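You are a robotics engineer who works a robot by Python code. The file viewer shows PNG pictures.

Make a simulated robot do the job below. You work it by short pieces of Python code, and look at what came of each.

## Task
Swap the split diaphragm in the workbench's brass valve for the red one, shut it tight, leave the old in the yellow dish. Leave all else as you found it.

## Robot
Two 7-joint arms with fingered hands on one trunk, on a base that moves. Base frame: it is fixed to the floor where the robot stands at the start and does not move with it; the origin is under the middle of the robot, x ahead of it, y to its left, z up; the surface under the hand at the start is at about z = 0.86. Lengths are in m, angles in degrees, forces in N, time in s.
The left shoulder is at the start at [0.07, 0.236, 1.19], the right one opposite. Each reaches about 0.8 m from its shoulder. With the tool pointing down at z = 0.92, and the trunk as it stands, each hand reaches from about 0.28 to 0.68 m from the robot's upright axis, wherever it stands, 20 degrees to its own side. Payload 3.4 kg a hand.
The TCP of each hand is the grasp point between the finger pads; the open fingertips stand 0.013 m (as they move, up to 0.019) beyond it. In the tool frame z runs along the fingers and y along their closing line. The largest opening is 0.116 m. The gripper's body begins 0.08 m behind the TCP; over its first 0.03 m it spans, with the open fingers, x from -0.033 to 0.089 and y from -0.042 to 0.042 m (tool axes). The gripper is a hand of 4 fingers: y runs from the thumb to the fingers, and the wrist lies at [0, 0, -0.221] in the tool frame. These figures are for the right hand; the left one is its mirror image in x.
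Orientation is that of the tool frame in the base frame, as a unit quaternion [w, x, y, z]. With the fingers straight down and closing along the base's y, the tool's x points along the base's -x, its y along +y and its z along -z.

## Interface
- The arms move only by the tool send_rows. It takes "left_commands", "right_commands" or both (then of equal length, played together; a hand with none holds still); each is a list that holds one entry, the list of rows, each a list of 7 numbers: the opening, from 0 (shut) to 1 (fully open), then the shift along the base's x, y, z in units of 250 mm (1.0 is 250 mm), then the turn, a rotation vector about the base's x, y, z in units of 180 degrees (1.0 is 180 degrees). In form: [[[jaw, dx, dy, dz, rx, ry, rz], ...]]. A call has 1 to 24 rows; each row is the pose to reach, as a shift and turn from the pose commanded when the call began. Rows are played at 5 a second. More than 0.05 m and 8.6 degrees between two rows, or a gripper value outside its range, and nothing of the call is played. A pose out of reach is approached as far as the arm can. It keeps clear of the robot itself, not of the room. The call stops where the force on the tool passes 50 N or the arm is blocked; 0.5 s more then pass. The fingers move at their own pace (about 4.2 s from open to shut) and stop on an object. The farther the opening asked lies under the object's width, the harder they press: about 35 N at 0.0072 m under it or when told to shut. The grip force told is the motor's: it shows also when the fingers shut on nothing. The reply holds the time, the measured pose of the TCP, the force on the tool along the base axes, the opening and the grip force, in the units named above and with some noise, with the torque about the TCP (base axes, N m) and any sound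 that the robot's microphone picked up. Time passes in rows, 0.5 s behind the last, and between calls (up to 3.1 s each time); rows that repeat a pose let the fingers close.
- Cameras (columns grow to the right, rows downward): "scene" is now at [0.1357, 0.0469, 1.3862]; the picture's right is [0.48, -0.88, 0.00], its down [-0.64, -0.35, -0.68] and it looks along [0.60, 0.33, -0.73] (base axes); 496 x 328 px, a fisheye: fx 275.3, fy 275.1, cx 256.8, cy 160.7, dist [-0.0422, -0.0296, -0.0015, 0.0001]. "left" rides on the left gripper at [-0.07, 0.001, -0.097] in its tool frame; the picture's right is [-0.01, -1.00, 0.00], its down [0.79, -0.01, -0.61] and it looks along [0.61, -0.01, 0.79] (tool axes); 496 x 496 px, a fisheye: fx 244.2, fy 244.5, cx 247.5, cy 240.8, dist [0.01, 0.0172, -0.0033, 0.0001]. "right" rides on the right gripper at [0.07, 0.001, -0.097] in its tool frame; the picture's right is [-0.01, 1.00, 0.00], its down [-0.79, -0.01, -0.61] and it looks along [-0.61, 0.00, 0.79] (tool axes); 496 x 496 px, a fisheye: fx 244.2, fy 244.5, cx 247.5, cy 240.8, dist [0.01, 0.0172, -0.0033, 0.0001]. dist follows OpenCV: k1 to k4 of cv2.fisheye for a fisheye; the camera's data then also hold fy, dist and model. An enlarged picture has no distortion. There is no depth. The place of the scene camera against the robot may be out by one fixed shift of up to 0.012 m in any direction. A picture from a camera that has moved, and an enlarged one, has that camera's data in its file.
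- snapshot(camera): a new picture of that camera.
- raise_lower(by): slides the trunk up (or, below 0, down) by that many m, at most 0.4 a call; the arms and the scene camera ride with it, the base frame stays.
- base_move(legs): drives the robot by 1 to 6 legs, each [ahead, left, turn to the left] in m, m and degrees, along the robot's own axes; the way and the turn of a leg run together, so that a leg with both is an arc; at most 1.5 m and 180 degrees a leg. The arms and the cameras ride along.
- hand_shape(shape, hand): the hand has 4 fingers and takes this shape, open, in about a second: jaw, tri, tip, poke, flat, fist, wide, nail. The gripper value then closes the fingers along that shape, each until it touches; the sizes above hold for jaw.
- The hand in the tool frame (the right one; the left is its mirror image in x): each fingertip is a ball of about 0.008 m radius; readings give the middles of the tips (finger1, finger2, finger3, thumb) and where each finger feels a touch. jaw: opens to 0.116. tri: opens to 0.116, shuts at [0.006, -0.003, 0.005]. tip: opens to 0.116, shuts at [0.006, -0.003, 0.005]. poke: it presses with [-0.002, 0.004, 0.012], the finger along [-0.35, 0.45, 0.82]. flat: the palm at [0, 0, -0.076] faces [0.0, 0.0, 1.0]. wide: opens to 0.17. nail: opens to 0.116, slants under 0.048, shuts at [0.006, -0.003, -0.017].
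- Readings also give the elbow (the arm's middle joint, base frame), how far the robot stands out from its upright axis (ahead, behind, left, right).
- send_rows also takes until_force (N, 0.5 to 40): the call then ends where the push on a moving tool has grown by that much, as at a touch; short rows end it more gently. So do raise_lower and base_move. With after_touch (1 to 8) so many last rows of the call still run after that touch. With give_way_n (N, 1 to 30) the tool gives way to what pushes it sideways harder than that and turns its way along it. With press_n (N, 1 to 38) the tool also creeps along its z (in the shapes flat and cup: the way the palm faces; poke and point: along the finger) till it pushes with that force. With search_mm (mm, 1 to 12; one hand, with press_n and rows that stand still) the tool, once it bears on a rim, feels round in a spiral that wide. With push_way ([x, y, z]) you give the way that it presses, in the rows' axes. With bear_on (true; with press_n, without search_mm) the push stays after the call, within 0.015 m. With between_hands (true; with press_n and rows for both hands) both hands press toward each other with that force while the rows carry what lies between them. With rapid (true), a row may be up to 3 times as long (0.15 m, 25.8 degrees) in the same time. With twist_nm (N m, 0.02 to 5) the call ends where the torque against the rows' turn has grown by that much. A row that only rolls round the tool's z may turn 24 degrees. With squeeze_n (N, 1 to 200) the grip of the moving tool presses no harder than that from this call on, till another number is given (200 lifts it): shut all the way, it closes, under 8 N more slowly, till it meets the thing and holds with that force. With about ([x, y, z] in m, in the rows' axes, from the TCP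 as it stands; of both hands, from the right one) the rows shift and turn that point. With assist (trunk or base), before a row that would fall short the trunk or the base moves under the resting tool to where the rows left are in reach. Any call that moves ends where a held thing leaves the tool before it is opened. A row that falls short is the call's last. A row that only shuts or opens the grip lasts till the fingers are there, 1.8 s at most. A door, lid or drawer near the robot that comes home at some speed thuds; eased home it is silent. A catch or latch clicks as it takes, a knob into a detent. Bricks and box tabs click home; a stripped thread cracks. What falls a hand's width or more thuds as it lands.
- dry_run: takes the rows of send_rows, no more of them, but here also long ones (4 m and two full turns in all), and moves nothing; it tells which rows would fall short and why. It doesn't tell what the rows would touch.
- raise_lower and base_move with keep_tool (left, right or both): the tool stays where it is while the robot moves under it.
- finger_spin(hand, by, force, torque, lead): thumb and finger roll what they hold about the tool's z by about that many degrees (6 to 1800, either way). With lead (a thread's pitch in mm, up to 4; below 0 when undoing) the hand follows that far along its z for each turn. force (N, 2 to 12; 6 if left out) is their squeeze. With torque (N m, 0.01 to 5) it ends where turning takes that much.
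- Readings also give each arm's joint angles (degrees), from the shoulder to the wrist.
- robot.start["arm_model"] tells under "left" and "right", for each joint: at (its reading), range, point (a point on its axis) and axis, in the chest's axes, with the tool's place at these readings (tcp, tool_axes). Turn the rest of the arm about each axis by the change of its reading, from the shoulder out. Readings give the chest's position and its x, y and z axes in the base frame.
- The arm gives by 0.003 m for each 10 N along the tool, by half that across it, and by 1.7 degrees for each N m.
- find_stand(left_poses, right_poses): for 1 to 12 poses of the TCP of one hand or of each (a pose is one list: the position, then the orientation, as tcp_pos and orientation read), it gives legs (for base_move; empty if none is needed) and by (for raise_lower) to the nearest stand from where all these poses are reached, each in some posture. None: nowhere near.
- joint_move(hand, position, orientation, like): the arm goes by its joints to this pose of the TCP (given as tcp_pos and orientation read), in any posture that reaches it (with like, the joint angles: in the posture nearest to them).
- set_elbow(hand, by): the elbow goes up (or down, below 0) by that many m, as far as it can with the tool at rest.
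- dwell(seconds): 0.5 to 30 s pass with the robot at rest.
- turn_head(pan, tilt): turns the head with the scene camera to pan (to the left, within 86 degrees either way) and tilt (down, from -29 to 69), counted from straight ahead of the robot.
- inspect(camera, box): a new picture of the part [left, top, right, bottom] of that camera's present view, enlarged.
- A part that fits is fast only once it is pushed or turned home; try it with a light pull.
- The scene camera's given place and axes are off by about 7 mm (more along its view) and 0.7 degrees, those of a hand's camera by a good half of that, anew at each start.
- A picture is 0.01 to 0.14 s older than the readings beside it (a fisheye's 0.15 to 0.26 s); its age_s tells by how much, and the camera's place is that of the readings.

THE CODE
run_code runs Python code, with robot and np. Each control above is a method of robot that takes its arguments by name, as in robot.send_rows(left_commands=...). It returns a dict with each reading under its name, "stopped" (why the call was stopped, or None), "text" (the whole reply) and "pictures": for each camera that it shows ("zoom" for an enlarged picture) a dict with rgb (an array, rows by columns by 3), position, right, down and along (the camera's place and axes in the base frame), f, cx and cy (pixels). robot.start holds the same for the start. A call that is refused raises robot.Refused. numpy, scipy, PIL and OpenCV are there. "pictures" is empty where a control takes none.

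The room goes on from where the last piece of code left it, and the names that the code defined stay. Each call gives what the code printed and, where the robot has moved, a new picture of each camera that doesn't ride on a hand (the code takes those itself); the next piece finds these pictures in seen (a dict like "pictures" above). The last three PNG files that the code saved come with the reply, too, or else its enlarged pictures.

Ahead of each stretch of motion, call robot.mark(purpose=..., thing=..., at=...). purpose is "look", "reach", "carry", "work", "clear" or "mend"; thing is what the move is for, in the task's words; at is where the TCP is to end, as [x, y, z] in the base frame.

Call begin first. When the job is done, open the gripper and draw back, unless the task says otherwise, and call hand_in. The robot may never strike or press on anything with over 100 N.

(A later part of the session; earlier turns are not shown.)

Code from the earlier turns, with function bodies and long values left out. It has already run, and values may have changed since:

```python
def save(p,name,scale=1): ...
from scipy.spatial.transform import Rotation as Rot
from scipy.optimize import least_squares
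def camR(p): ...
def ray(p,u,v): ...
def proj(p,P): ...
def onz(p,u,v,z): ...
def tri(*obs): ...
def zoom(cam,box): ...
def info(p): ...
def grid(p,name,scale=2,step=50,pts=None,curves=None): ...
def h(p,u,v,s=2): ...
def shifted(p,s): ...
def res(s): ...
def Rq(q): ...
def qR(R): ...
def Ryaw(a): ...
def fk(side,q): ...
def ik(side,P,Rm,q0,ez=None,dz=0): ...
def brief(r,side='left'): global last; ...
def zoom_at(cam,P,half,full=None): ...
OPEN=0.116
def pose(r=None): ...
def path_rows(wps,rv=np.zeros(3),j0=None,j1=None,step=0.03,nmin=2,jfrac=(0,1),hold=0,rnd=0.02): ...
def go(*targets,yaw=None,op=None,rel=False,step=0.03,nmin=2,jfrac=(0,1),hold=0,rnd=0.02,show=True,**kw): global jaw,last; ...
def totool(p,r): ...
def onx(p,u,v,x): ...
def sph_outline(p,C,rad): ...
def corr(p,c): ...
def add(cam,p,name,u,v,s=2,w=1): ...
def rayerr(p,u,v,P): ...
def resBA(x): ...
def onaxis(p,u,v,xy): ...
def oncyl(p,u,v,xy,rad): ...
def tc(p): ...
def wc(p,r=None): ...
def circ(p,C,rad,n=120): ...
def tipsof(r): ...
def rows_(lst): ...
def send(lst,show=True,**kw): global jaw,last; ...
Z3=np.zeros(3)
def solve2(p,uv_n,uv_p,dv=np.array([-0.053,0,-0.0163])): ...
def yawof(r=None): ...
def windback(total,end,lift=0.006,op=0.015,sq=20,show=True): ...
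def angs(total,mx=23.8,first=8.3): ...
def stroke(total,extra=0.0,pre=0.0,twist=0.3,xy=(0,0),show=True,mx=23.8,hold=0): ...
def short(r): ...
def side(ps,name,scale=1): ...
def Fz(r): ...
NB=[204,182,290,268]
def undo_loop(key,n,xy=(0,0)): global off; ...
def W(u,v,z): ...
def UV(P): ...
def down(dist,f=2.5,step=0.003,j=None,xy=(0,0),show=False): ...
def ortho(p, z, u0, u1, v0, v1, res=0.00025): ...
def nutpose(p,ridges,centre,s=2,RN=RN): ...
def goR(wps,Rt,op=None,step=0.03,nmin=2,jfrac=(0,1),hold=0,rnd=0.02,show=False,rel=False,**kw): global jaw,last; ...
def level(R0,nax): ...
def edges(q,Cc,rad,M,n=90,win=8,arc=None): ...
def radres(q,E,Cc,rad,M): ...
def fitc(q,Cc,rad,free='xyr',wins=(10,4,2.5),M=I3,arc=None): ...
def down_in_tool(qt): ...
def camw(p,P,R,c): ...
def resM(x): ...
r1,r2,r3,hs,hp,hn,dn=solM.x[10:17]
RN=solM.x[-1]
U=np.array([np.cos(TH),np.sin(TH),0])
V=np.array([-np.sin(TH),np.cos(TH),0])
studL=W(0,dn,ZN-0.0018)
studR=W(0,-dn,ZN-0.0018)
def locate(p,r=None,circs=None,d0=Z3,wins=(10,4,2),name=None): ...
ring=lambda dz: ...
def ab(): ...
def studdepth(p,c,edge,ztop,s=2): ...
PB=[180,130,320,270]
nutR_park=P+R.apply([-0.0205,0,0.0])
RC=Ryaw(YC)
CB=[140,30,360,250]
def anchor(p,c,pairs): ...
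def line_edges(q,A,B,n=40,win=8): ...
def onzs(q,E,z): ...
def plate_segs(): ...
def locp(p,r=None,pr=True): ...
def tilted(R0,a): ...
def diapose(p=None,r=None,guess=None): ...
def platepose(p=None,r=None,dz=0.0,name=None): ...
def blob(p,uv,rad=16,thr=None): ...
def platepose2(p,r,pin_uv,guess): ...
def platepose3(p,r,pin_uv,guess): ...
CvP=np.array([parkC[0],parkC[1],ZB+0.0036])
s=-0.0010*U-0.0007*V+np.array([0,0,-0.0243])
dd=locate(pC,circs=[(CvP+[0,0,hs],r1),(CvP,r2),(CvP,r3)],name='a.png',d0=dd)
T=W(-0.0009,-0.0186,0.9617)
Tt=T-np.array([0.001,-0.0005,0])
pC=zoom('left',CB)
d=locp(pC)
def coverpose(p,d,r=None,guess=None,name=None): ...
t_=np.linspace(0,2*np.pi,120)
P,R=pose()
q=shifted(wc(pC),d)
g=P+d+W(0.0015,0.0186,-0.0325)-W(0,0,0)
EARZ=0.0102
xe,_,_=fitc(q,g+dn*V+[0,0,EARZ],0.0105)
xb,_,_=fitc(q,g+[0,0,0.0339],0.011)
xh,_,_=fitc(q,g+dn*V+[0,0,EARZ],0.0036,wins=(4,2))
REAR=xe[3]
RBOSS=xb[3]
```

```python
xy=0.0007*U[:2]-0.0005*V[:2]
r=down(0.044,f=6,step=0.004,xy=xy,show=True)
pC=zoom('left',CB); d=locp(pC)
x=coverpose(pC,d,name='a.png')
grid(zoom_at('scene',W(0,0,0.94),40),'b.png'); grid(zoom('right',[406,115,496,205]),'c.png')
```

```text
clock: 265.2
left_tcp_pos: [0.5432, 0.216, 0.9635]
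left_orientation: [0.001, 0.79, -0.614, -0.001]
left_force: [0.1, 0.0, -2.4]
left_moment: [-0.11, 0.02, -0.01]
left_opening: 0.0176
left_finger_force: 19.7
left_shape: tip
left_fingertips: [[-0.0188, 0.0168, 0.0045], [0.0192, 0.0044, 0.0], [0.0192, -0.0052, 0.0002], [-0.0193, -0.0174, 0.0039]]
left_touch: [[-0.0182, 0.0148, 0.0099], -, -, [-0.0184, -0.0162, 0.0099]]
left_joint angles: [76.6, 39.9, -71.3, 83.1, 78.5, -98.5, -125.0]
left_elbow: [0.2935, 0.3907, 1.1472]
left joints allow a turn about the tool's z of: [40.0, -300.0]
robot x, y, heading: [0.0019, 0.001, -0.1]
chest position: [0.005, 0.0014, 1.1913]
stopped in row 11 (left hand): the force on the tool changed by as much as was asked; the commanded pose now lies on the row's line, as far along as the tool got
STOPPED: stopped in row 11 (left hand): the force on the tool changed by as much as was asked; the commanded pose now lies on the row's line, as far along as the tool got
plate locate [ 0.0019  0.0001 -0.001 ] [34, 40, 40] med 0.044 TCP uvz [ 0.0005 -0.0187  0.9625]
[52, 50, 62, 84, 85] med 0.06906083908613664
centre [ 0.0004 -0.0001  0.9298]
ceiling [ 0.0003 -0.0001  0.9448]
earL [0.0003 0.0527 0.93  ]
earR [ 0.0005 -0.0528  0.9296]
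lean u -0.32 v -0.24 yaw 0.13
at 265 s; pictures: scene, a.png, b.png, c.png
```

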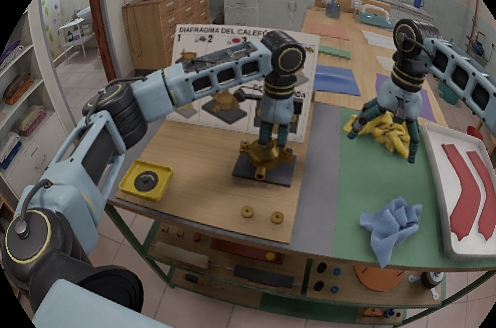

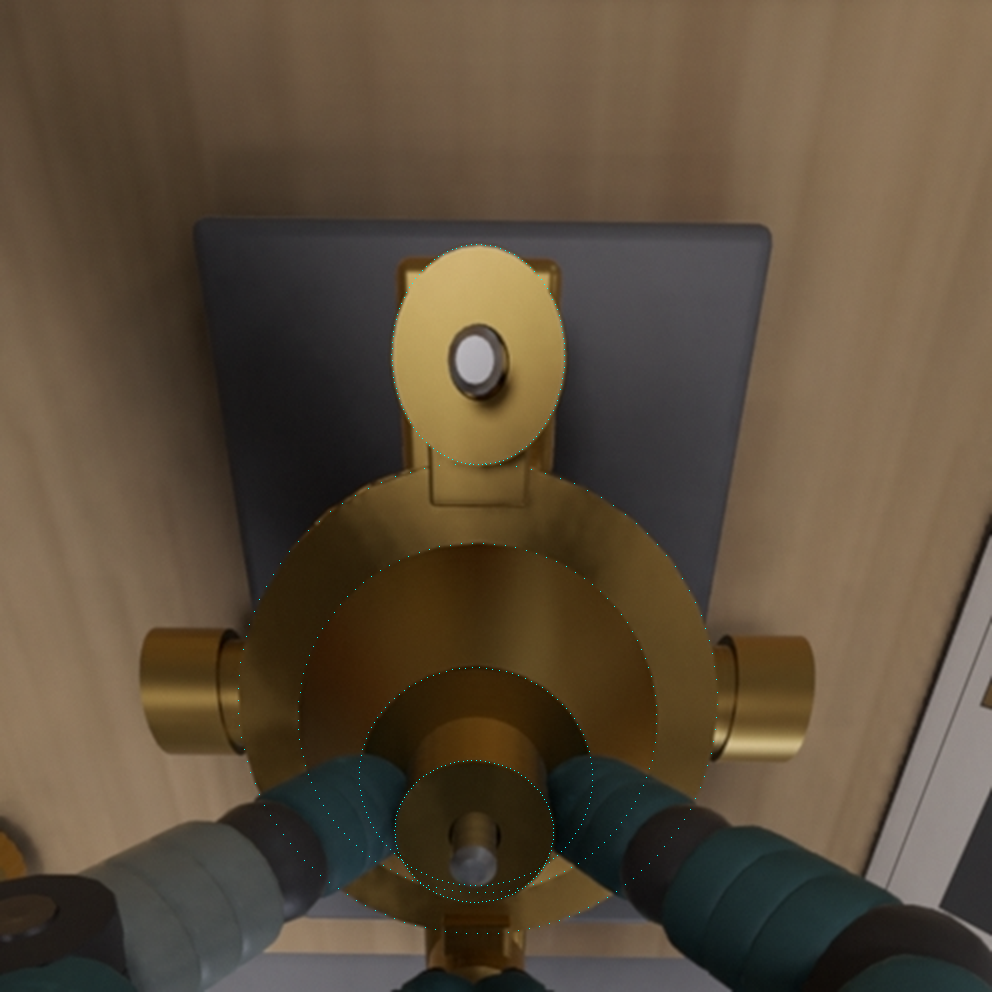

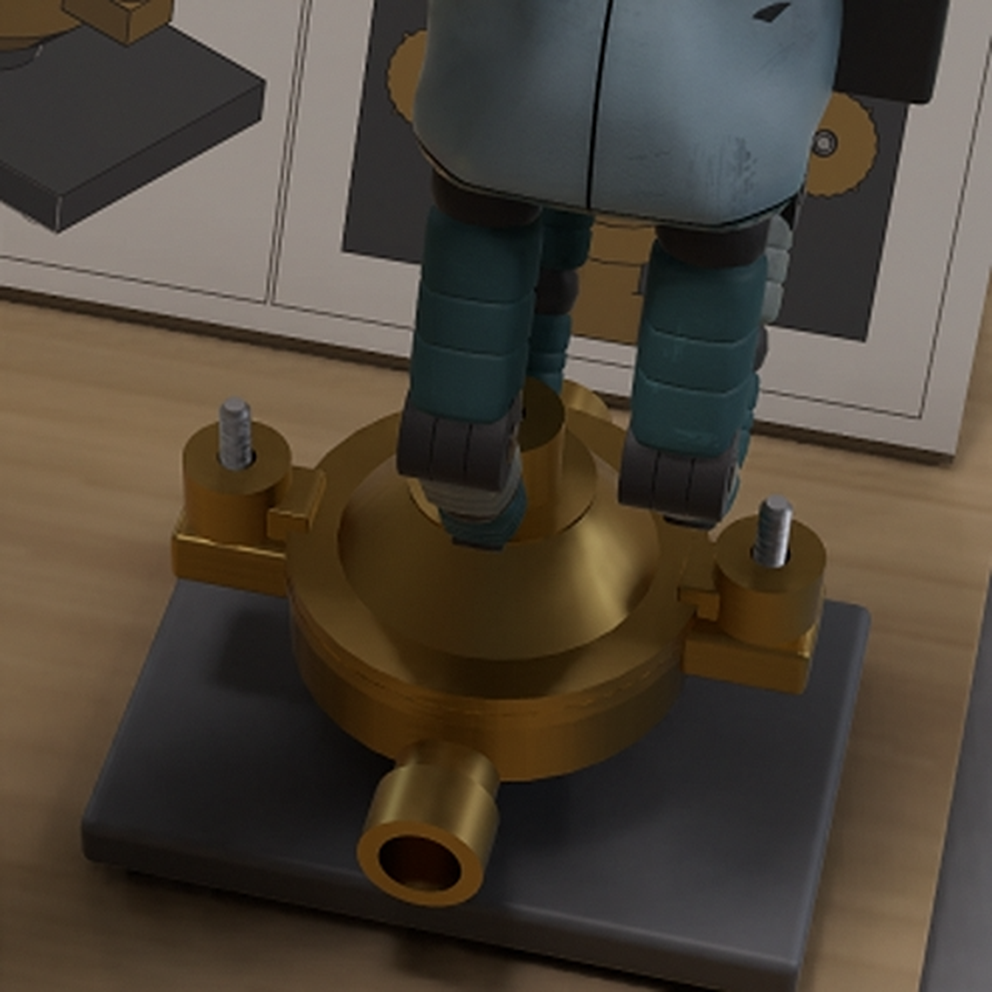

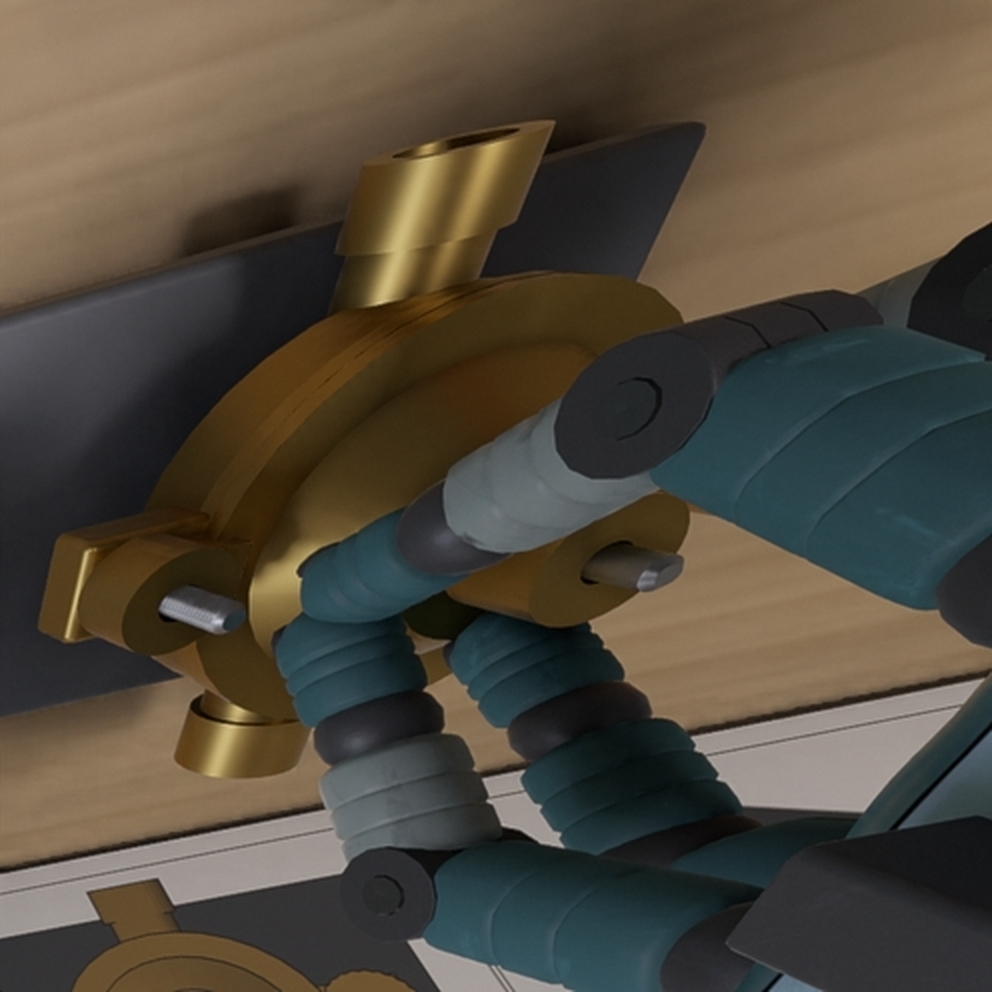

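```python
P,R=pose()
robot.mark(purpose='clear',thing='valve cover',at=[float(P[0]),float(P[1]),0.998])
r=send([(0.028/OPEN,Z3,Z3),(0.034/OPEN,[0,0,0.002],Z3),(0.038/OPEN,[0,0,0.012],Z3),(0.04/OPEN,[0,0,0.03],Z3)],show=False); short(r)
TnR=np.array(nutR_park)-RC.apply([-0.019,0,0])+[0,0,0.0005]
robot.mark(purpose='reach',thing='right thumb nut',at=[float(v) for v in TnR])
P,R=pose()
r=goR([[P[0]-0.004,P[1]-0.003,1.002],[P[0]-0.06,P[1]-0.045,0.995],TnR+[0,0,0.05],TnR+[0,0,0.022]],RC,op=0.04,hold=1,rnd=0.012)
pN=zoom('left',PB); grid(pN,'a.png'); grid(zoom_at('scene',W(0,0,0.94),40),'b.png')
P,R=pose(); q=wc(pN)
x,n,e=fitc(q,np.array(nutR_park),0.0141,free='xyz',wins=(14,6,3)); print('nut rel TCP (tool)',R.inv().apply(x[:3]-P),n,e)
```

```text
267.3 [0.5434 0.2145 0.9941] yaw 104.3 j7 -124.6 F [-0.6, 0.2, -0.4] M [0.01, -0.02, -0.02] op 0.0405 0.0 stop: None []
269.6 [0.4204 0.1259 0.9044] yaw 104.3 j7 -97.7 F [-0.1, 0.7, 0.2] M [0.04, -0.01, 0.0] op 0.0407 0.0 stop: None []
nut rel TCP (tool) [-0.0186  0.0006  0.022 ] 77 0.13
at 270 s; pictures: scene, a.png, b.png
```

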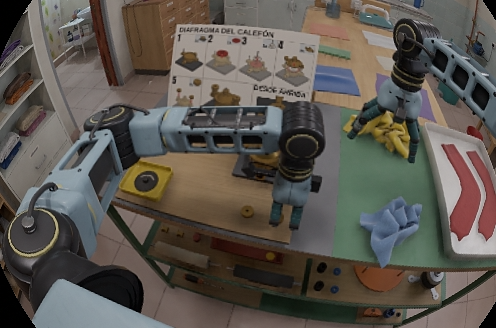

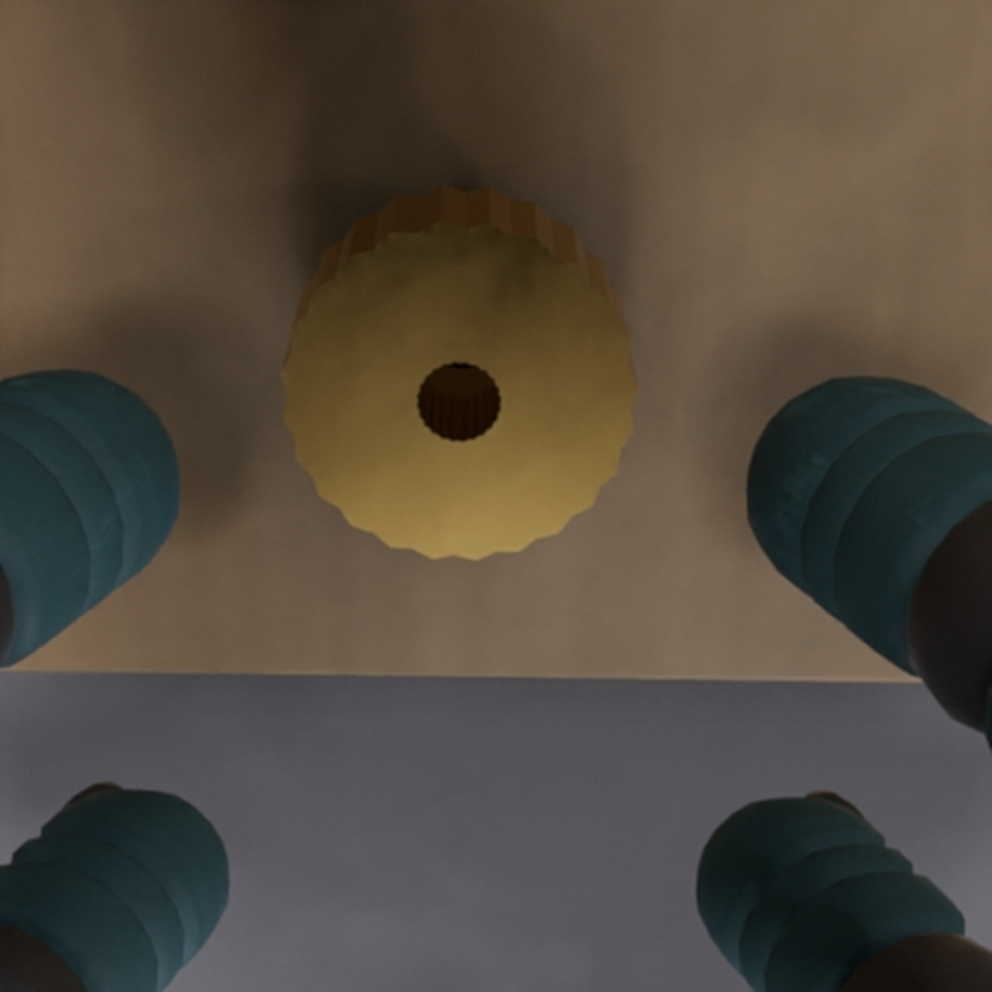

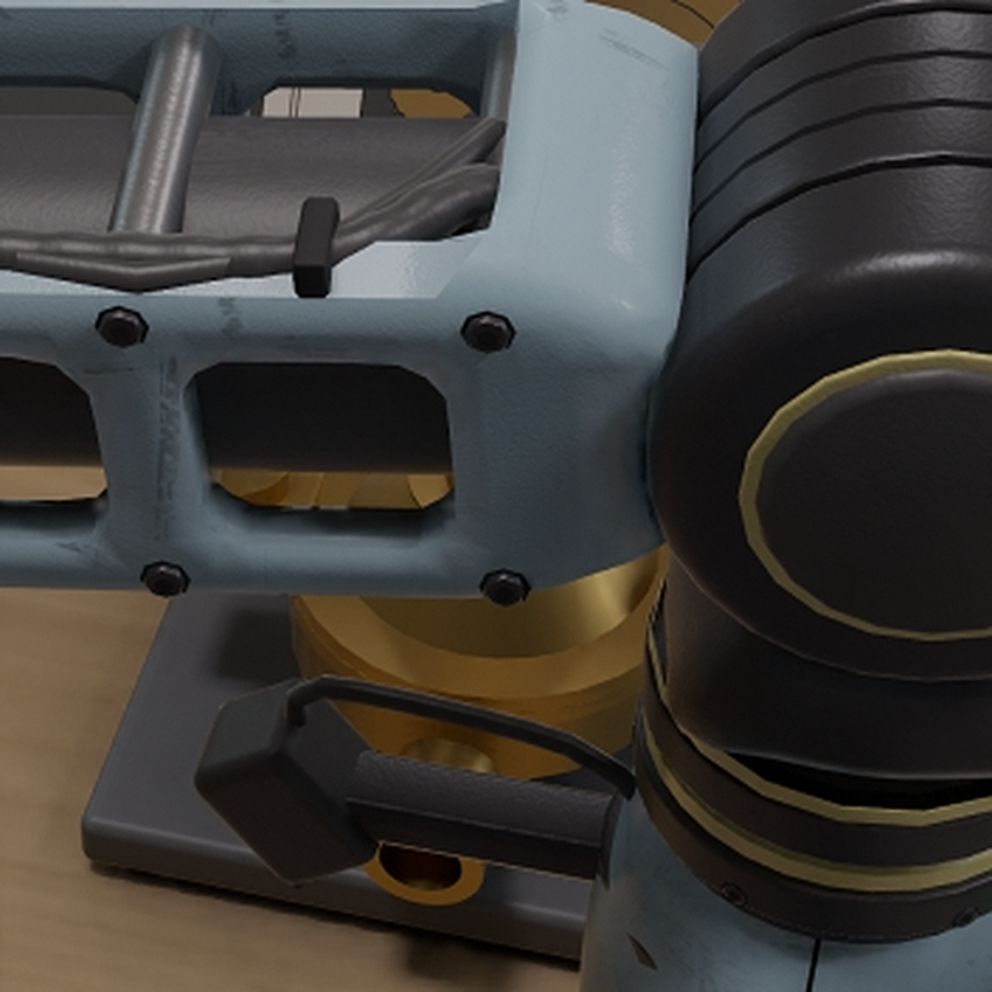

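```python
s=R.apply([0.0003,0.0003,0.0])+np.array([0,0,-0.0208])
r=send([(0.04/OPEN,s*[1,1,0.4],Z3),(0.037/OPEN,s*[1,1,0.8],Z3),(0.037/OPEN,s,Z3),(0.033/OPEN,s,Z3),(0,s,Z3),(0,s,Z3),(0,s,Z3)],squeeze_n=10)
pN=zoom('left',PB); grid(pN,'a.png')
P,R=pose(); q=wc(pN)
x,n,e=fitc(q,P+R.apply([-0.019,0,0.0005]),0.0141,free='xyz',wins=(14,6,3)); print('nut rel TCP (tool)',R.inv().apply(x[:3]-P),n,e)
```

```text
clock: 273.1
left_tcp_pos: [0.421, 0.1264, 0.8829]
left_orientation: [0.001, 0.79, -0.614, 0.0]
left_force: [0.3, -0.2, 0.1]
left_mean force: [-0.01, -0.1, 0.35]
left_moment: [0.0, 0.01, -0.01]
left_opening: 0.0164
left_finger_force: 10.5
left_shape: tip
left_fingertips: [[-0.019, 0.0189, 0.0044], [0.019, 0.0052, 0.0038], [0.0193, -0.0066, 0.0045], [-0.0186, -0.0186, 0.0041]]
left_touch: [[-0.017, 0.0128, 0.004], -, -, [-0.0184, -0.0139, 0.0043]]
left_joint angles: [65.1, 41.2, -77.7, 111.0, 71.1, -92.4, -98.3]
left_elbow: [0.2751, 0.3955, 1.0991]
left joints allow a turn about the tool's z of: [70.0, -280.0]
robot x, y, heading: [0.0019, 0.001, -0.1]
chest position: [0.0041, 0.0016, 1.1919]
nut rel TCP (tool) [-0.0189  0.0001 -0.001 ] 79 0.138
at 273 s; pictures: scene, a.png
```

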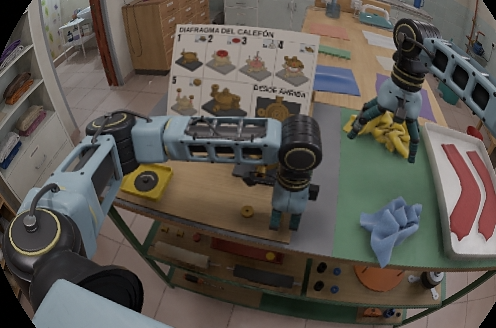

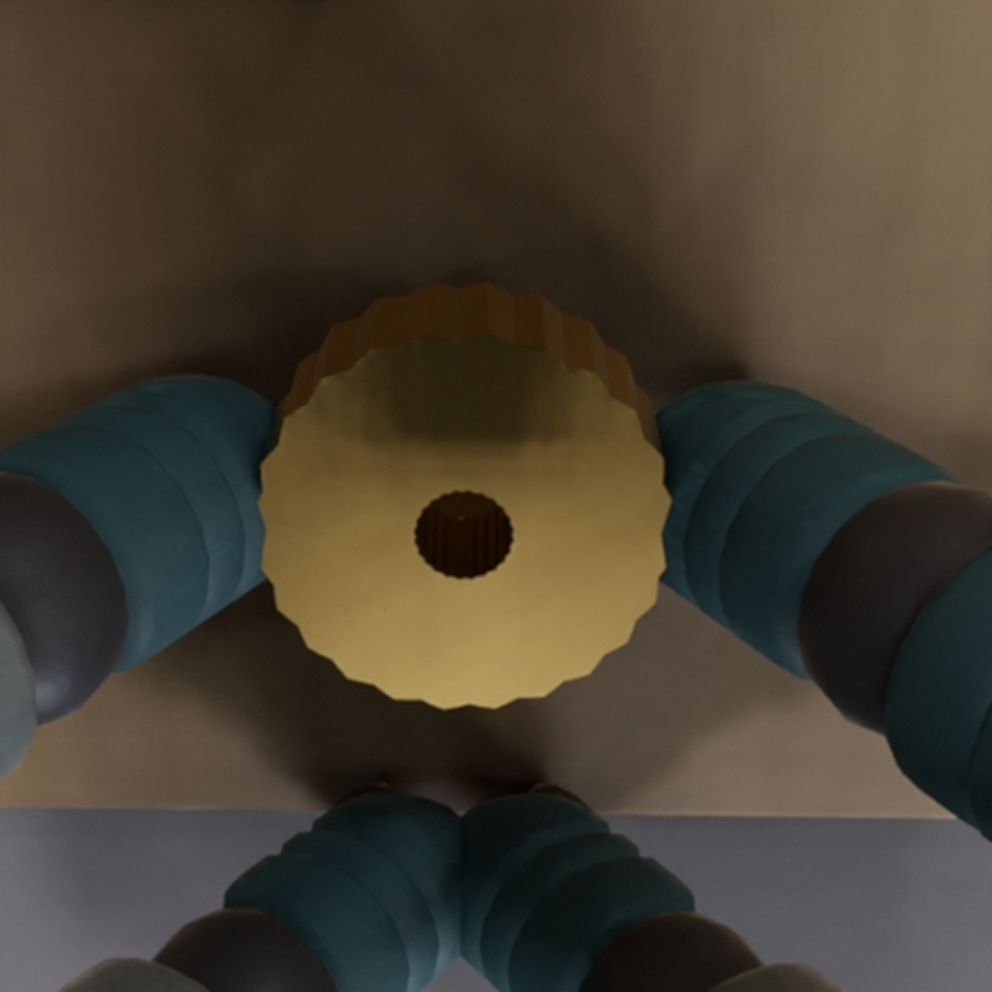

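```python
P,R=pose()
T=np.array(studR)-RC.apply([-0.019,0,0]); T[2]=0.9588
robot.mark(purpose='carry',thing='right thumb nut',at=[float(v) for v in T])
Tt=T-np.array([0.001,-0.0005,0])
r=goR([P+[0,0,0.008],P+[0.003,0,0.05],[P[0]+0.04,P[1]+0.01,0.988],[Tt[0],Tt[1],0.993],[Tt[0],Tt[1],0.975]],RC,op=0,hold=2,rnd=0.01,step=0.027)
pC=zoom('left',CB); pN=zoom('left',PB)
Cv2=W(0.0004,-0.0001,0.9296)
d=locate(pC,circs=[(Cv2+[0,0,hs],r1),(Cv2,r2),(Cv2,r3)],name='a.png'); 
try: d2=locp(pC)
except Exception as ex: print(ex)
P,R=pose(); print(UV(P+d))
grid(pN,'b.png'); grid(zoom('right',[406,115,496,205]),'c.png')
```

```text
275.8 [0.5568 0.1651 0.975 ] yaw 104.2 j7 -121.9 F [0.53, -0.34, -1.23] M [0.01, -0.06, -0.03] op 0.0162 10.4 stop: None []
locate [ 0.0015 -0.0029  0.0006] [90, 79, 62] med 0.081 mm
plate locate [-0.0057  0.0244  0.0004] [5, 11, 0] med 0.000 TCP uvz [-0.0002 -0.0459  0.9754]
[ 0.0001 -0.0742  0.9756]
at 276 s; pictures: scene, a.png, b.png, c.png
```

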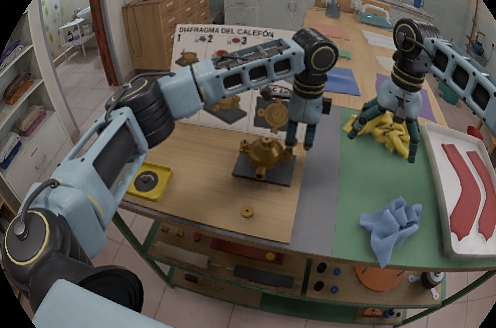

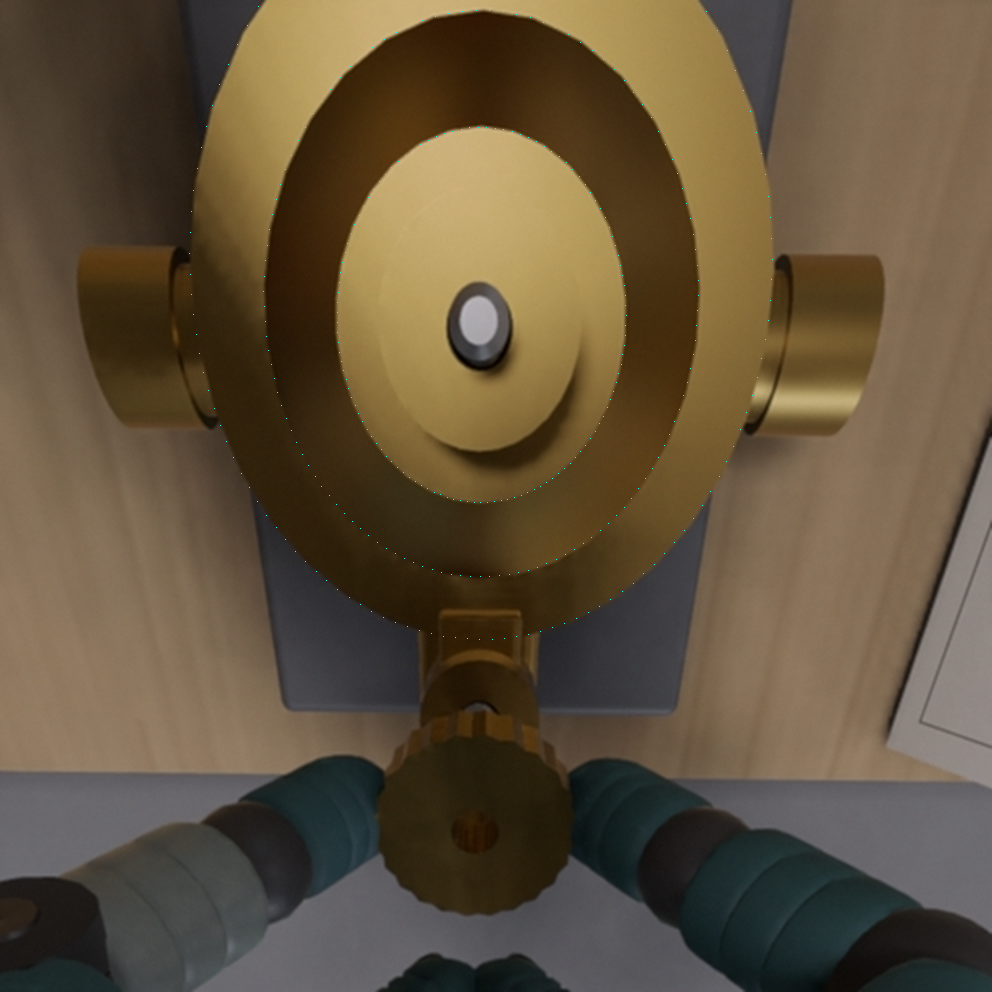

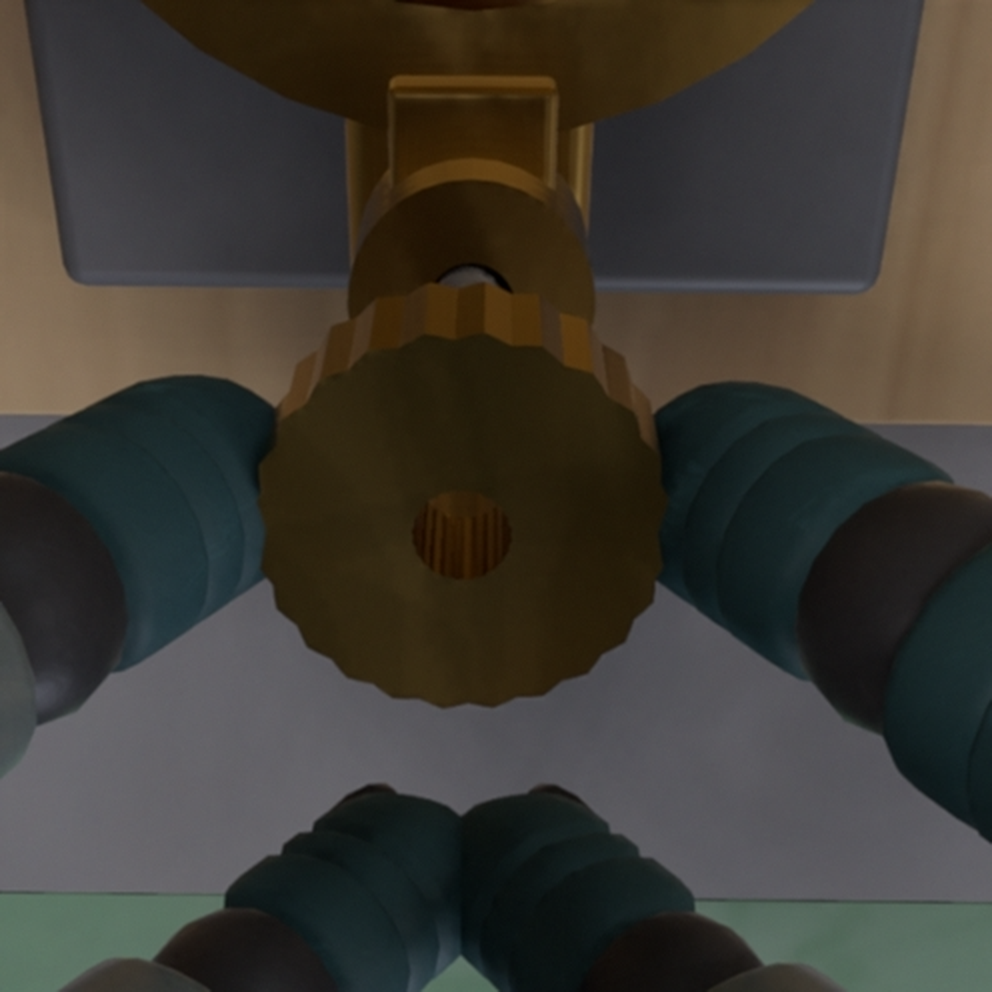

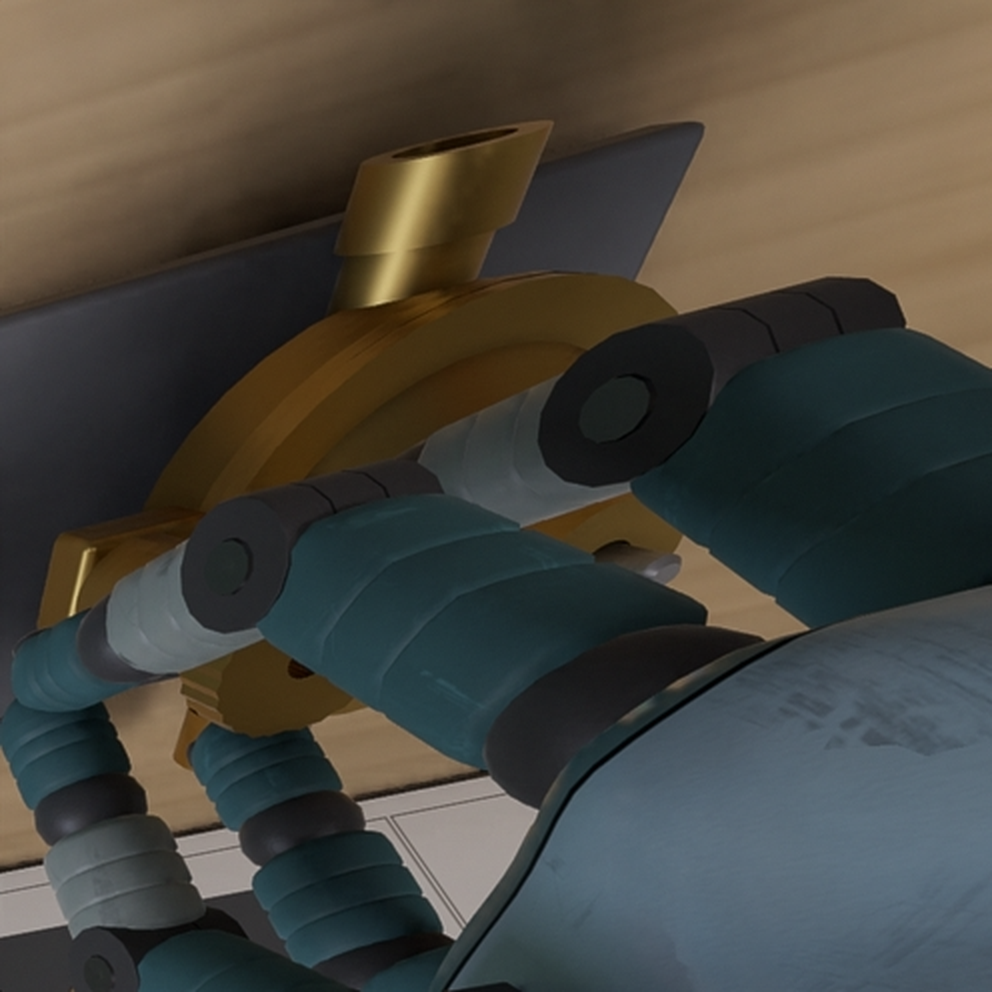

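```python
P,R=pose(); q=shifted(wc(pN),d); qc=shifted(wc(pC),d)
print('pin',UV(onz(*h(qc,479,320),0.9728)))
print('ear near edge',UV(onz(*h(q,472,181),0.9398)),'exp v',-dn+REAR)
print('ear sides',UV(onz(*h(q,349,300),0.9398)),UV(onz(*h(q,595,303),0.9398)))
print('hole near edge',UV(onz(*h(q,472,263),0.9398)))
top,nax=nutpose(pN,[(444,707),(494,707),(542,696),(394,697),(349,677),(308,649),(586,675),(622,647),(277,612),(648,609),(262,569),(662,567),(665,521),(258,522),(436,336),(482,335)],(462,535))
nt=P+d+R.apply(top); nb=nt+R.apply(nax)*0.016; print('nut top',UV(nt),'bottom',UV(nb))
pS=zoom_at('scene',W(0,-dn,0.96),22); grid(pS,'a.png')
```

```text
pin [0.0001 0.0003 0.9728]
ear near edge [ 0.0005 -0.0424  0.9398] exp v -0.04213073909520065
ear sides [-0.0099 -0.0523  0.9398] [ 0.0112 -0.0524  0.9398]
hole near edge [ 0.0006 -0.0491  0.9398]
top [-0.0175  0.0001  0.001 ] axis down [ 0.014  -0.0174  0.9998] tilt 1.3 rms 1.69
nut top [-0.     -0.0567  0.9746] bottom [ 0.0003 -0.0569  0.9586]
at 276 s; pictures: a.png
```

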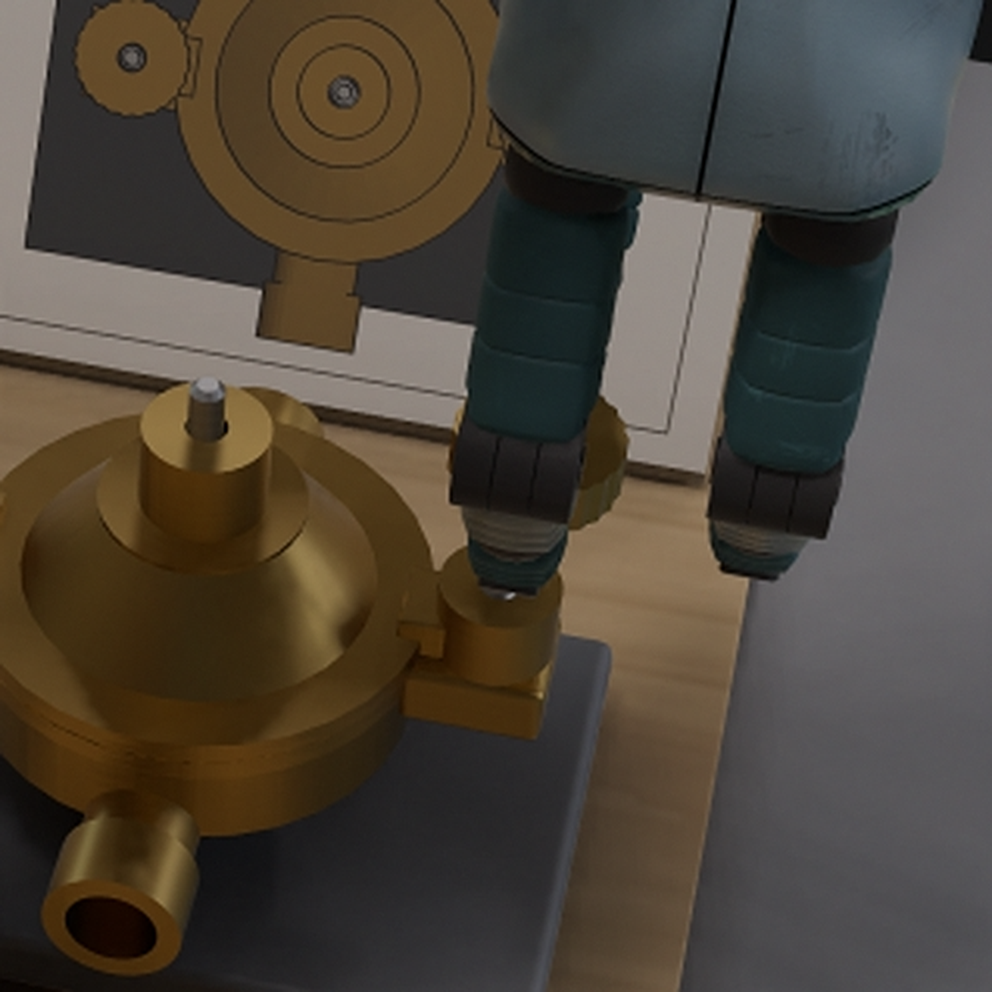

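```python
def nutfit(p,x0,arcs=((0,360),),tilt=True,name=None,hole=None,pr=True,wins=(6,3,2)):
    q=tc(p); x=np.r_[x0,0,0,0,0.0005]
    M=lambda x:Rot.from_rotvec([x[3],x[4],0]).as_matrix()
    o=np.array(q['position'])
    def loc(x,E):
        D=np.array([ray(q,*uv)[1] for uv in E]); m=M(x); n=m[:,2]
        return ((o+D*(((x[:3]-o)@n)/(D@n))[:,None])-x[:3])@m
    def res(x,E):
        L=loc(x,E); th=np.arctan2(L[:,1],L[:,0]); ph=((th-x[5])/(np.pi/12)+0.5)%1-0.5
        return np.hypot(L[:,0],L[:,1])-(RN-x[6]*2*np.abs(ph))
    for w in wins:
        E=np.vstack([edges(q,x[:3],RN-0.00025,M(x),n=int((b-a)),win=w,arc=(a,b)) for a,b in arcs])
        best=None
        for ph in (np.arange(6)*np.pi/72 if w==wins[0] else [x[5]]):
            y=x.copy(); y[5]=ph
            s=least_squares(lambda x:np.r_[res(x,E)*1e4,x[3:5]*(10 if tilt else 1e4),(x[6]-0.0005)*1e4,[] if hole is None else (proj(q,x[:3])-np.array(h(p,*hole)[1:]))*3],y,loss='cauchy' if tilt else 'soft_l1',x_scale=[1e-3]*3+[.02]*3+[1e-4])
            if best is None or s.cost<best.cost: best=s
        x=best.x
    n=M(x)[:,2]
    if pr: print('nut top',x[:3],'axis',n,'phase %.1f'%(np.degrees(x[5])%15),'depth %.5f'%x[6],len(E),'med %.3f mm'%(np.median(np.abs(res(x,E)))*1e3))
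    if name:
        t=x[5]+np.arange(24)*np.pi/12; grid(p,name,pts=list(proj(q,x[:3]+RN*np.stack([np.cos(t),np.sin(t),0*t],1)@M(x).T))+[proj(q,x[:3])])
    return x[:3],n
for tl in (True,False):
    top,nax=nutfit(pN,[-0.0182,0,0.0],arcs=((-95,95),(130,230)),tilt=tl,name='a.png',hole=(462,535))
    nt=P+d+R.apply(top); nb=nt+R.apply(nax)*0.016; print('nut top',UV(nt),'bottom',UV(nb))
```

```text
nut top [-0.0186  0.0002 -0.0005] axis [-0.0014 -0.0095  1.    ] phase 5.4 depth 0.00053 235 med 0.013 mm
nut top [-0.0001 -0.0555  0.9762] bottom [ 0.0001 -0.0555  0.9602]
nut top [-0.0186  0.0002 -0.0004] axis [ 0. -0.  1.] phase 5.6 depth 0.00051 238 med 0.025 mm
nut top [-0.0001 -0.0556  0.976 ] bottom [-0.     -0.0556  0.96  ]
at 276 s; pictures: a.png
```

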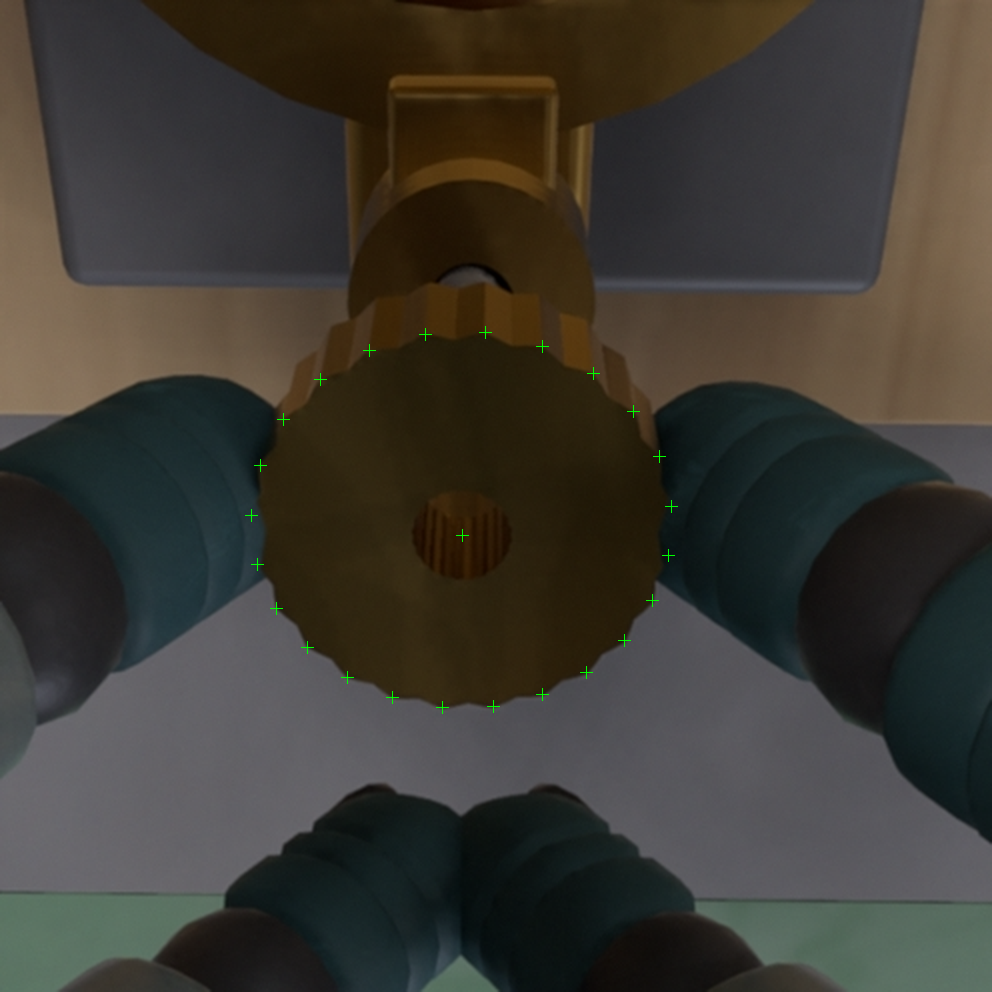

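```python
s=0.0027*V+np.array([0,0,-0.0035])
r=send([(0,s*[0.7,0.7,0.4],Z3),(0,s,Z3)],show=False); short(r)
def locv(name=None,d0=None):
    pC=zoom('left',CB); d=locate(pC,circs=[(Cv2+[0,0,hs],r1),(Cv2,r2),(Cv2,r3)],name=name,d0=Z3 if d0 is None else d0); print('TCP',UV(pose()[0]+d)); return d
d=locv(d0=d); P,R=pose(); print('nut bottom',UV(P+d+R.apply(top+nax*0.016)))
```

```text
276.7 [0.5559 0.1668 0.9719] yaw 104.4 j7 -121.9 F [0.4, -0.5, -0.2] M [-0.05, 0.0, -0.02] op 0.0162 10.0 stop: None []
locate [ 0.0024 -0.0016 -0.0009] [86, 82, 63] med 0.059 mm
TCP [ 0.0008 -0.0712  0.971 ]
nut bottom [ 0.0006 -0.0526  0.9555]
at 277 s; pictures: scene, 514_zoom.png
```

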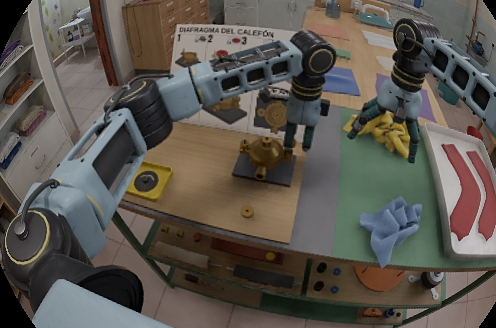

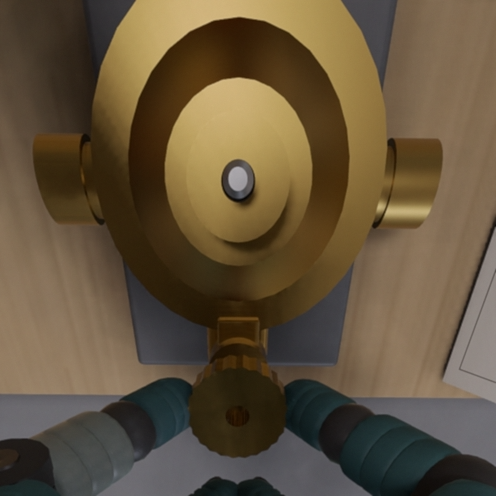

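```python
xy=-0.0007*U[:2]-0.0002*V[:2]
r=down(0.015,f=4,xy=xy,show=True)
d=locv(d0=d); P,R=pose()
pN=zoom('left',PB)
top,nax=nutfit(pN,top,arcs=((-95,95),(130,230)),name='a.png'); print('nut top',UV(P+d+R.apply(top)))
grid(zoom_at('scene',W(0,-dn,0.96),22),'b.png')
```

```text
clock: 278.4
left_tcp_pos: [0.5553, 0.1655, 0.9608]
left_orientation: [-0.003, 0.789, -0.614, -0.002]
left_force: [-1.2, 0.1, 0.8]
left_moment: [0.01, 0.05, -0.01]
left_opening: 0.0162
left_finger_force: 10.4
left_shape: tip
left_fingertips: [[-0.019, 0.0189, 0.0044], [0.019, 0.0052, 0.0038], [0.0193, -0.0066, 0.0045], [-0.0186, -0.0186, 0.0041]]
left_touch: [[-0.0183, 0.0126, 0.0038], -, -, [-0.0193, -0.0133, 0.0044]]
left_joint angles: [77.6, 30.9, -72.6, 77.3, 76.6, -98.2, -122.0]
left_elbow: [0.3162, 0.3502, 1.1471]
left joints allow a turn about the tool's z of: [50.0, -300.0]
robot x, y, heading: [0.0019, 0.001, -0.1]
chest position: [0.0043, 0.0015, 1.1923]
stopped in row 5 (left hand): the force on the tool changed by as much as was asked; the commanded pose now lies on the row's line, as far along as the tool got
STOPPED: stopped in row 5 (left hand): the force on the tool changed by as much as was asked; the commanded pose now lies on the row's line, as far along as the tool got
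locate [ 0.0024 -0.0004 -0.0017] [84, 77, 60] med 0.053 mm
TCP [ 0.0002 -0.0712  0.9591]
nut top [-0.0188  0.     -0.0012] axis [0.0082 0.0009 1.    ] phase 5.3 depth 0.00053 249 med 0.013 mm
nut top [ 0.0001 -0.0524  0.9603]
at 278 s; pictures: scene, a.png, b.png
```

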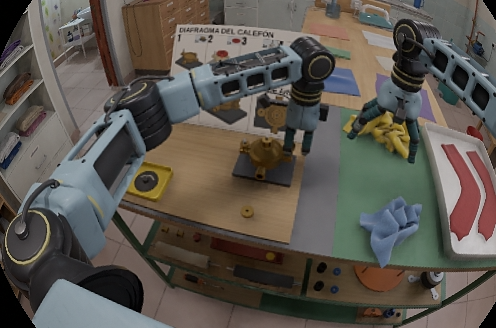

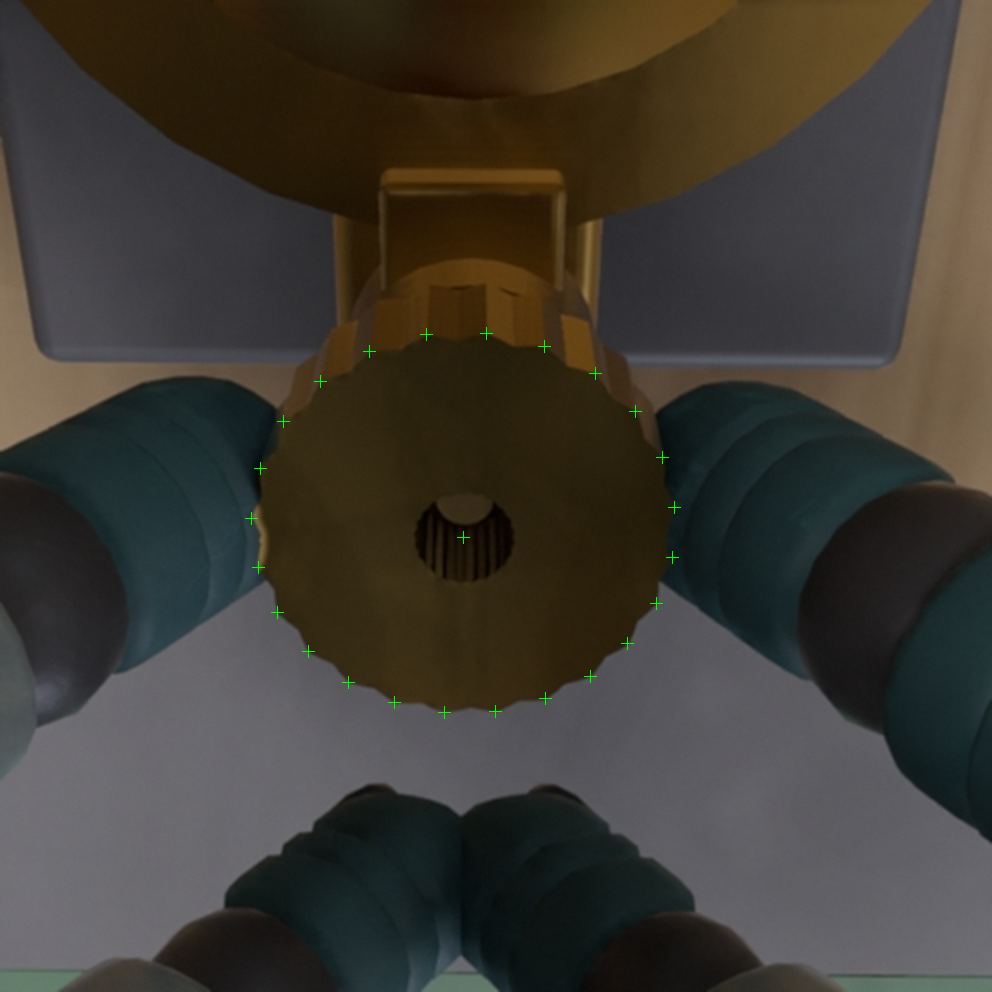

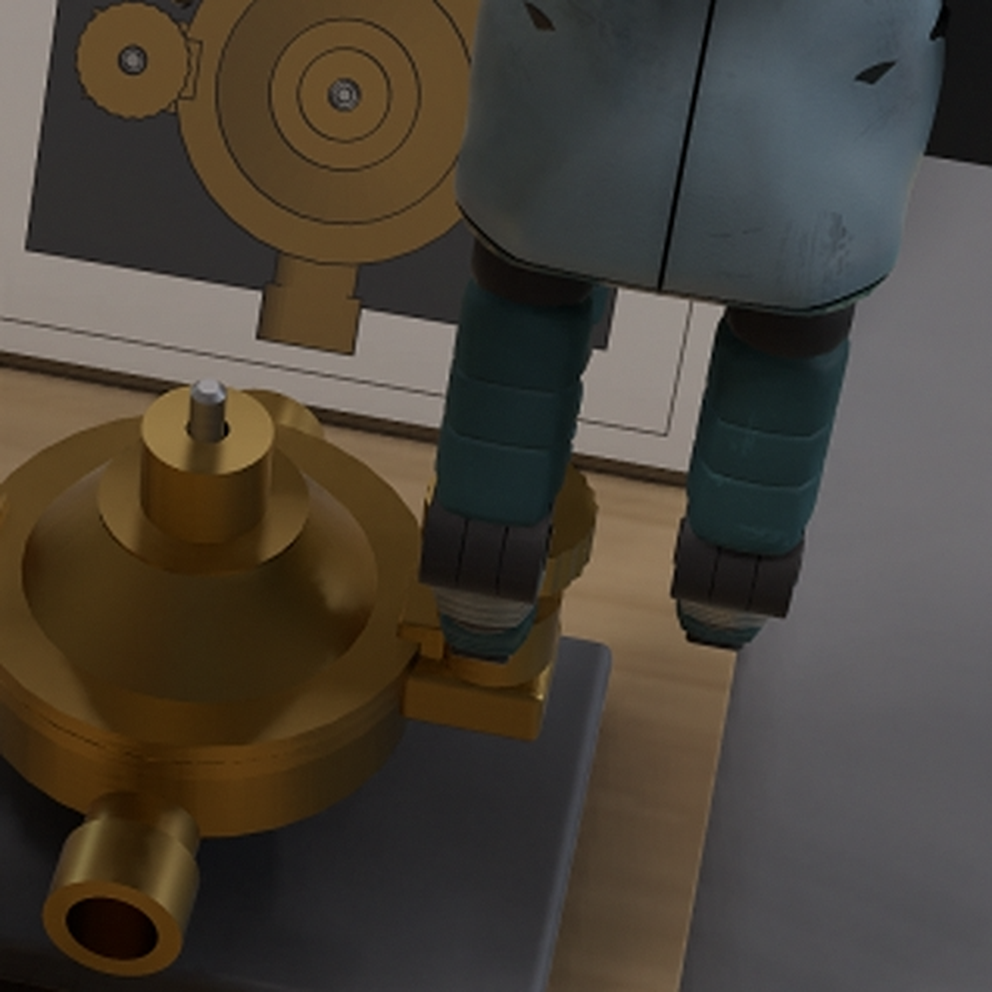

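```python
P,R=pose()
tgt=np.array(studR); tgt[2]=0.9575
robot.mark(purpose='reach',thing='right thumb nut',at=[float(v) for v in tgt])
s=tgt-(P+d); s[2]=0.9645-(P+d)[2]
r=send([(0.036/OPEN,Z3,Z3),(0.036/OPEN,s*0.4,Z3),(0.033/OPEN,s*0.9,Z3),(0.026/OPEN,s,Z3),(0.015/OPEN,s,Z3)],show=False); short(r)
d=locv(d0=d); P,R=pose()
pN=zoom('left',NB)
top,nax=nutfit(pN,R.inv().apply(W(0,-dn,0.96)-P-d),arcs=((-95,95),(130,230)),name='a.png'); print('nut top',UV(P+d+R.apply(top)))
grid(zoom_at('scene',W(0,-dn,0.96),22),'b.png')
```

```text
281.1 [0.5516 0.1833 0.966 ] yaw 104.2 j7 -122.7 F [-0.3, -0.7, 0.5] M [0.0, -0.02, 0.0] op 0.0135 0.1 stop: None []
locate [ 0.0017 -0.001  -0.0014] [88, 85, 70] med 0.048 mm
TCP [ 0.0001 -0.0535  0.9646]
nut top [-0.0011  0.      0.0042] axis [0.0068 0.0008 1.    ] phase 5.3 depth 0.00051 166 med 0.015 mm
nut top [ 0.0001 -0.0524  0.9604]
at 281 s; pictures: scene, a.png, b.png
```

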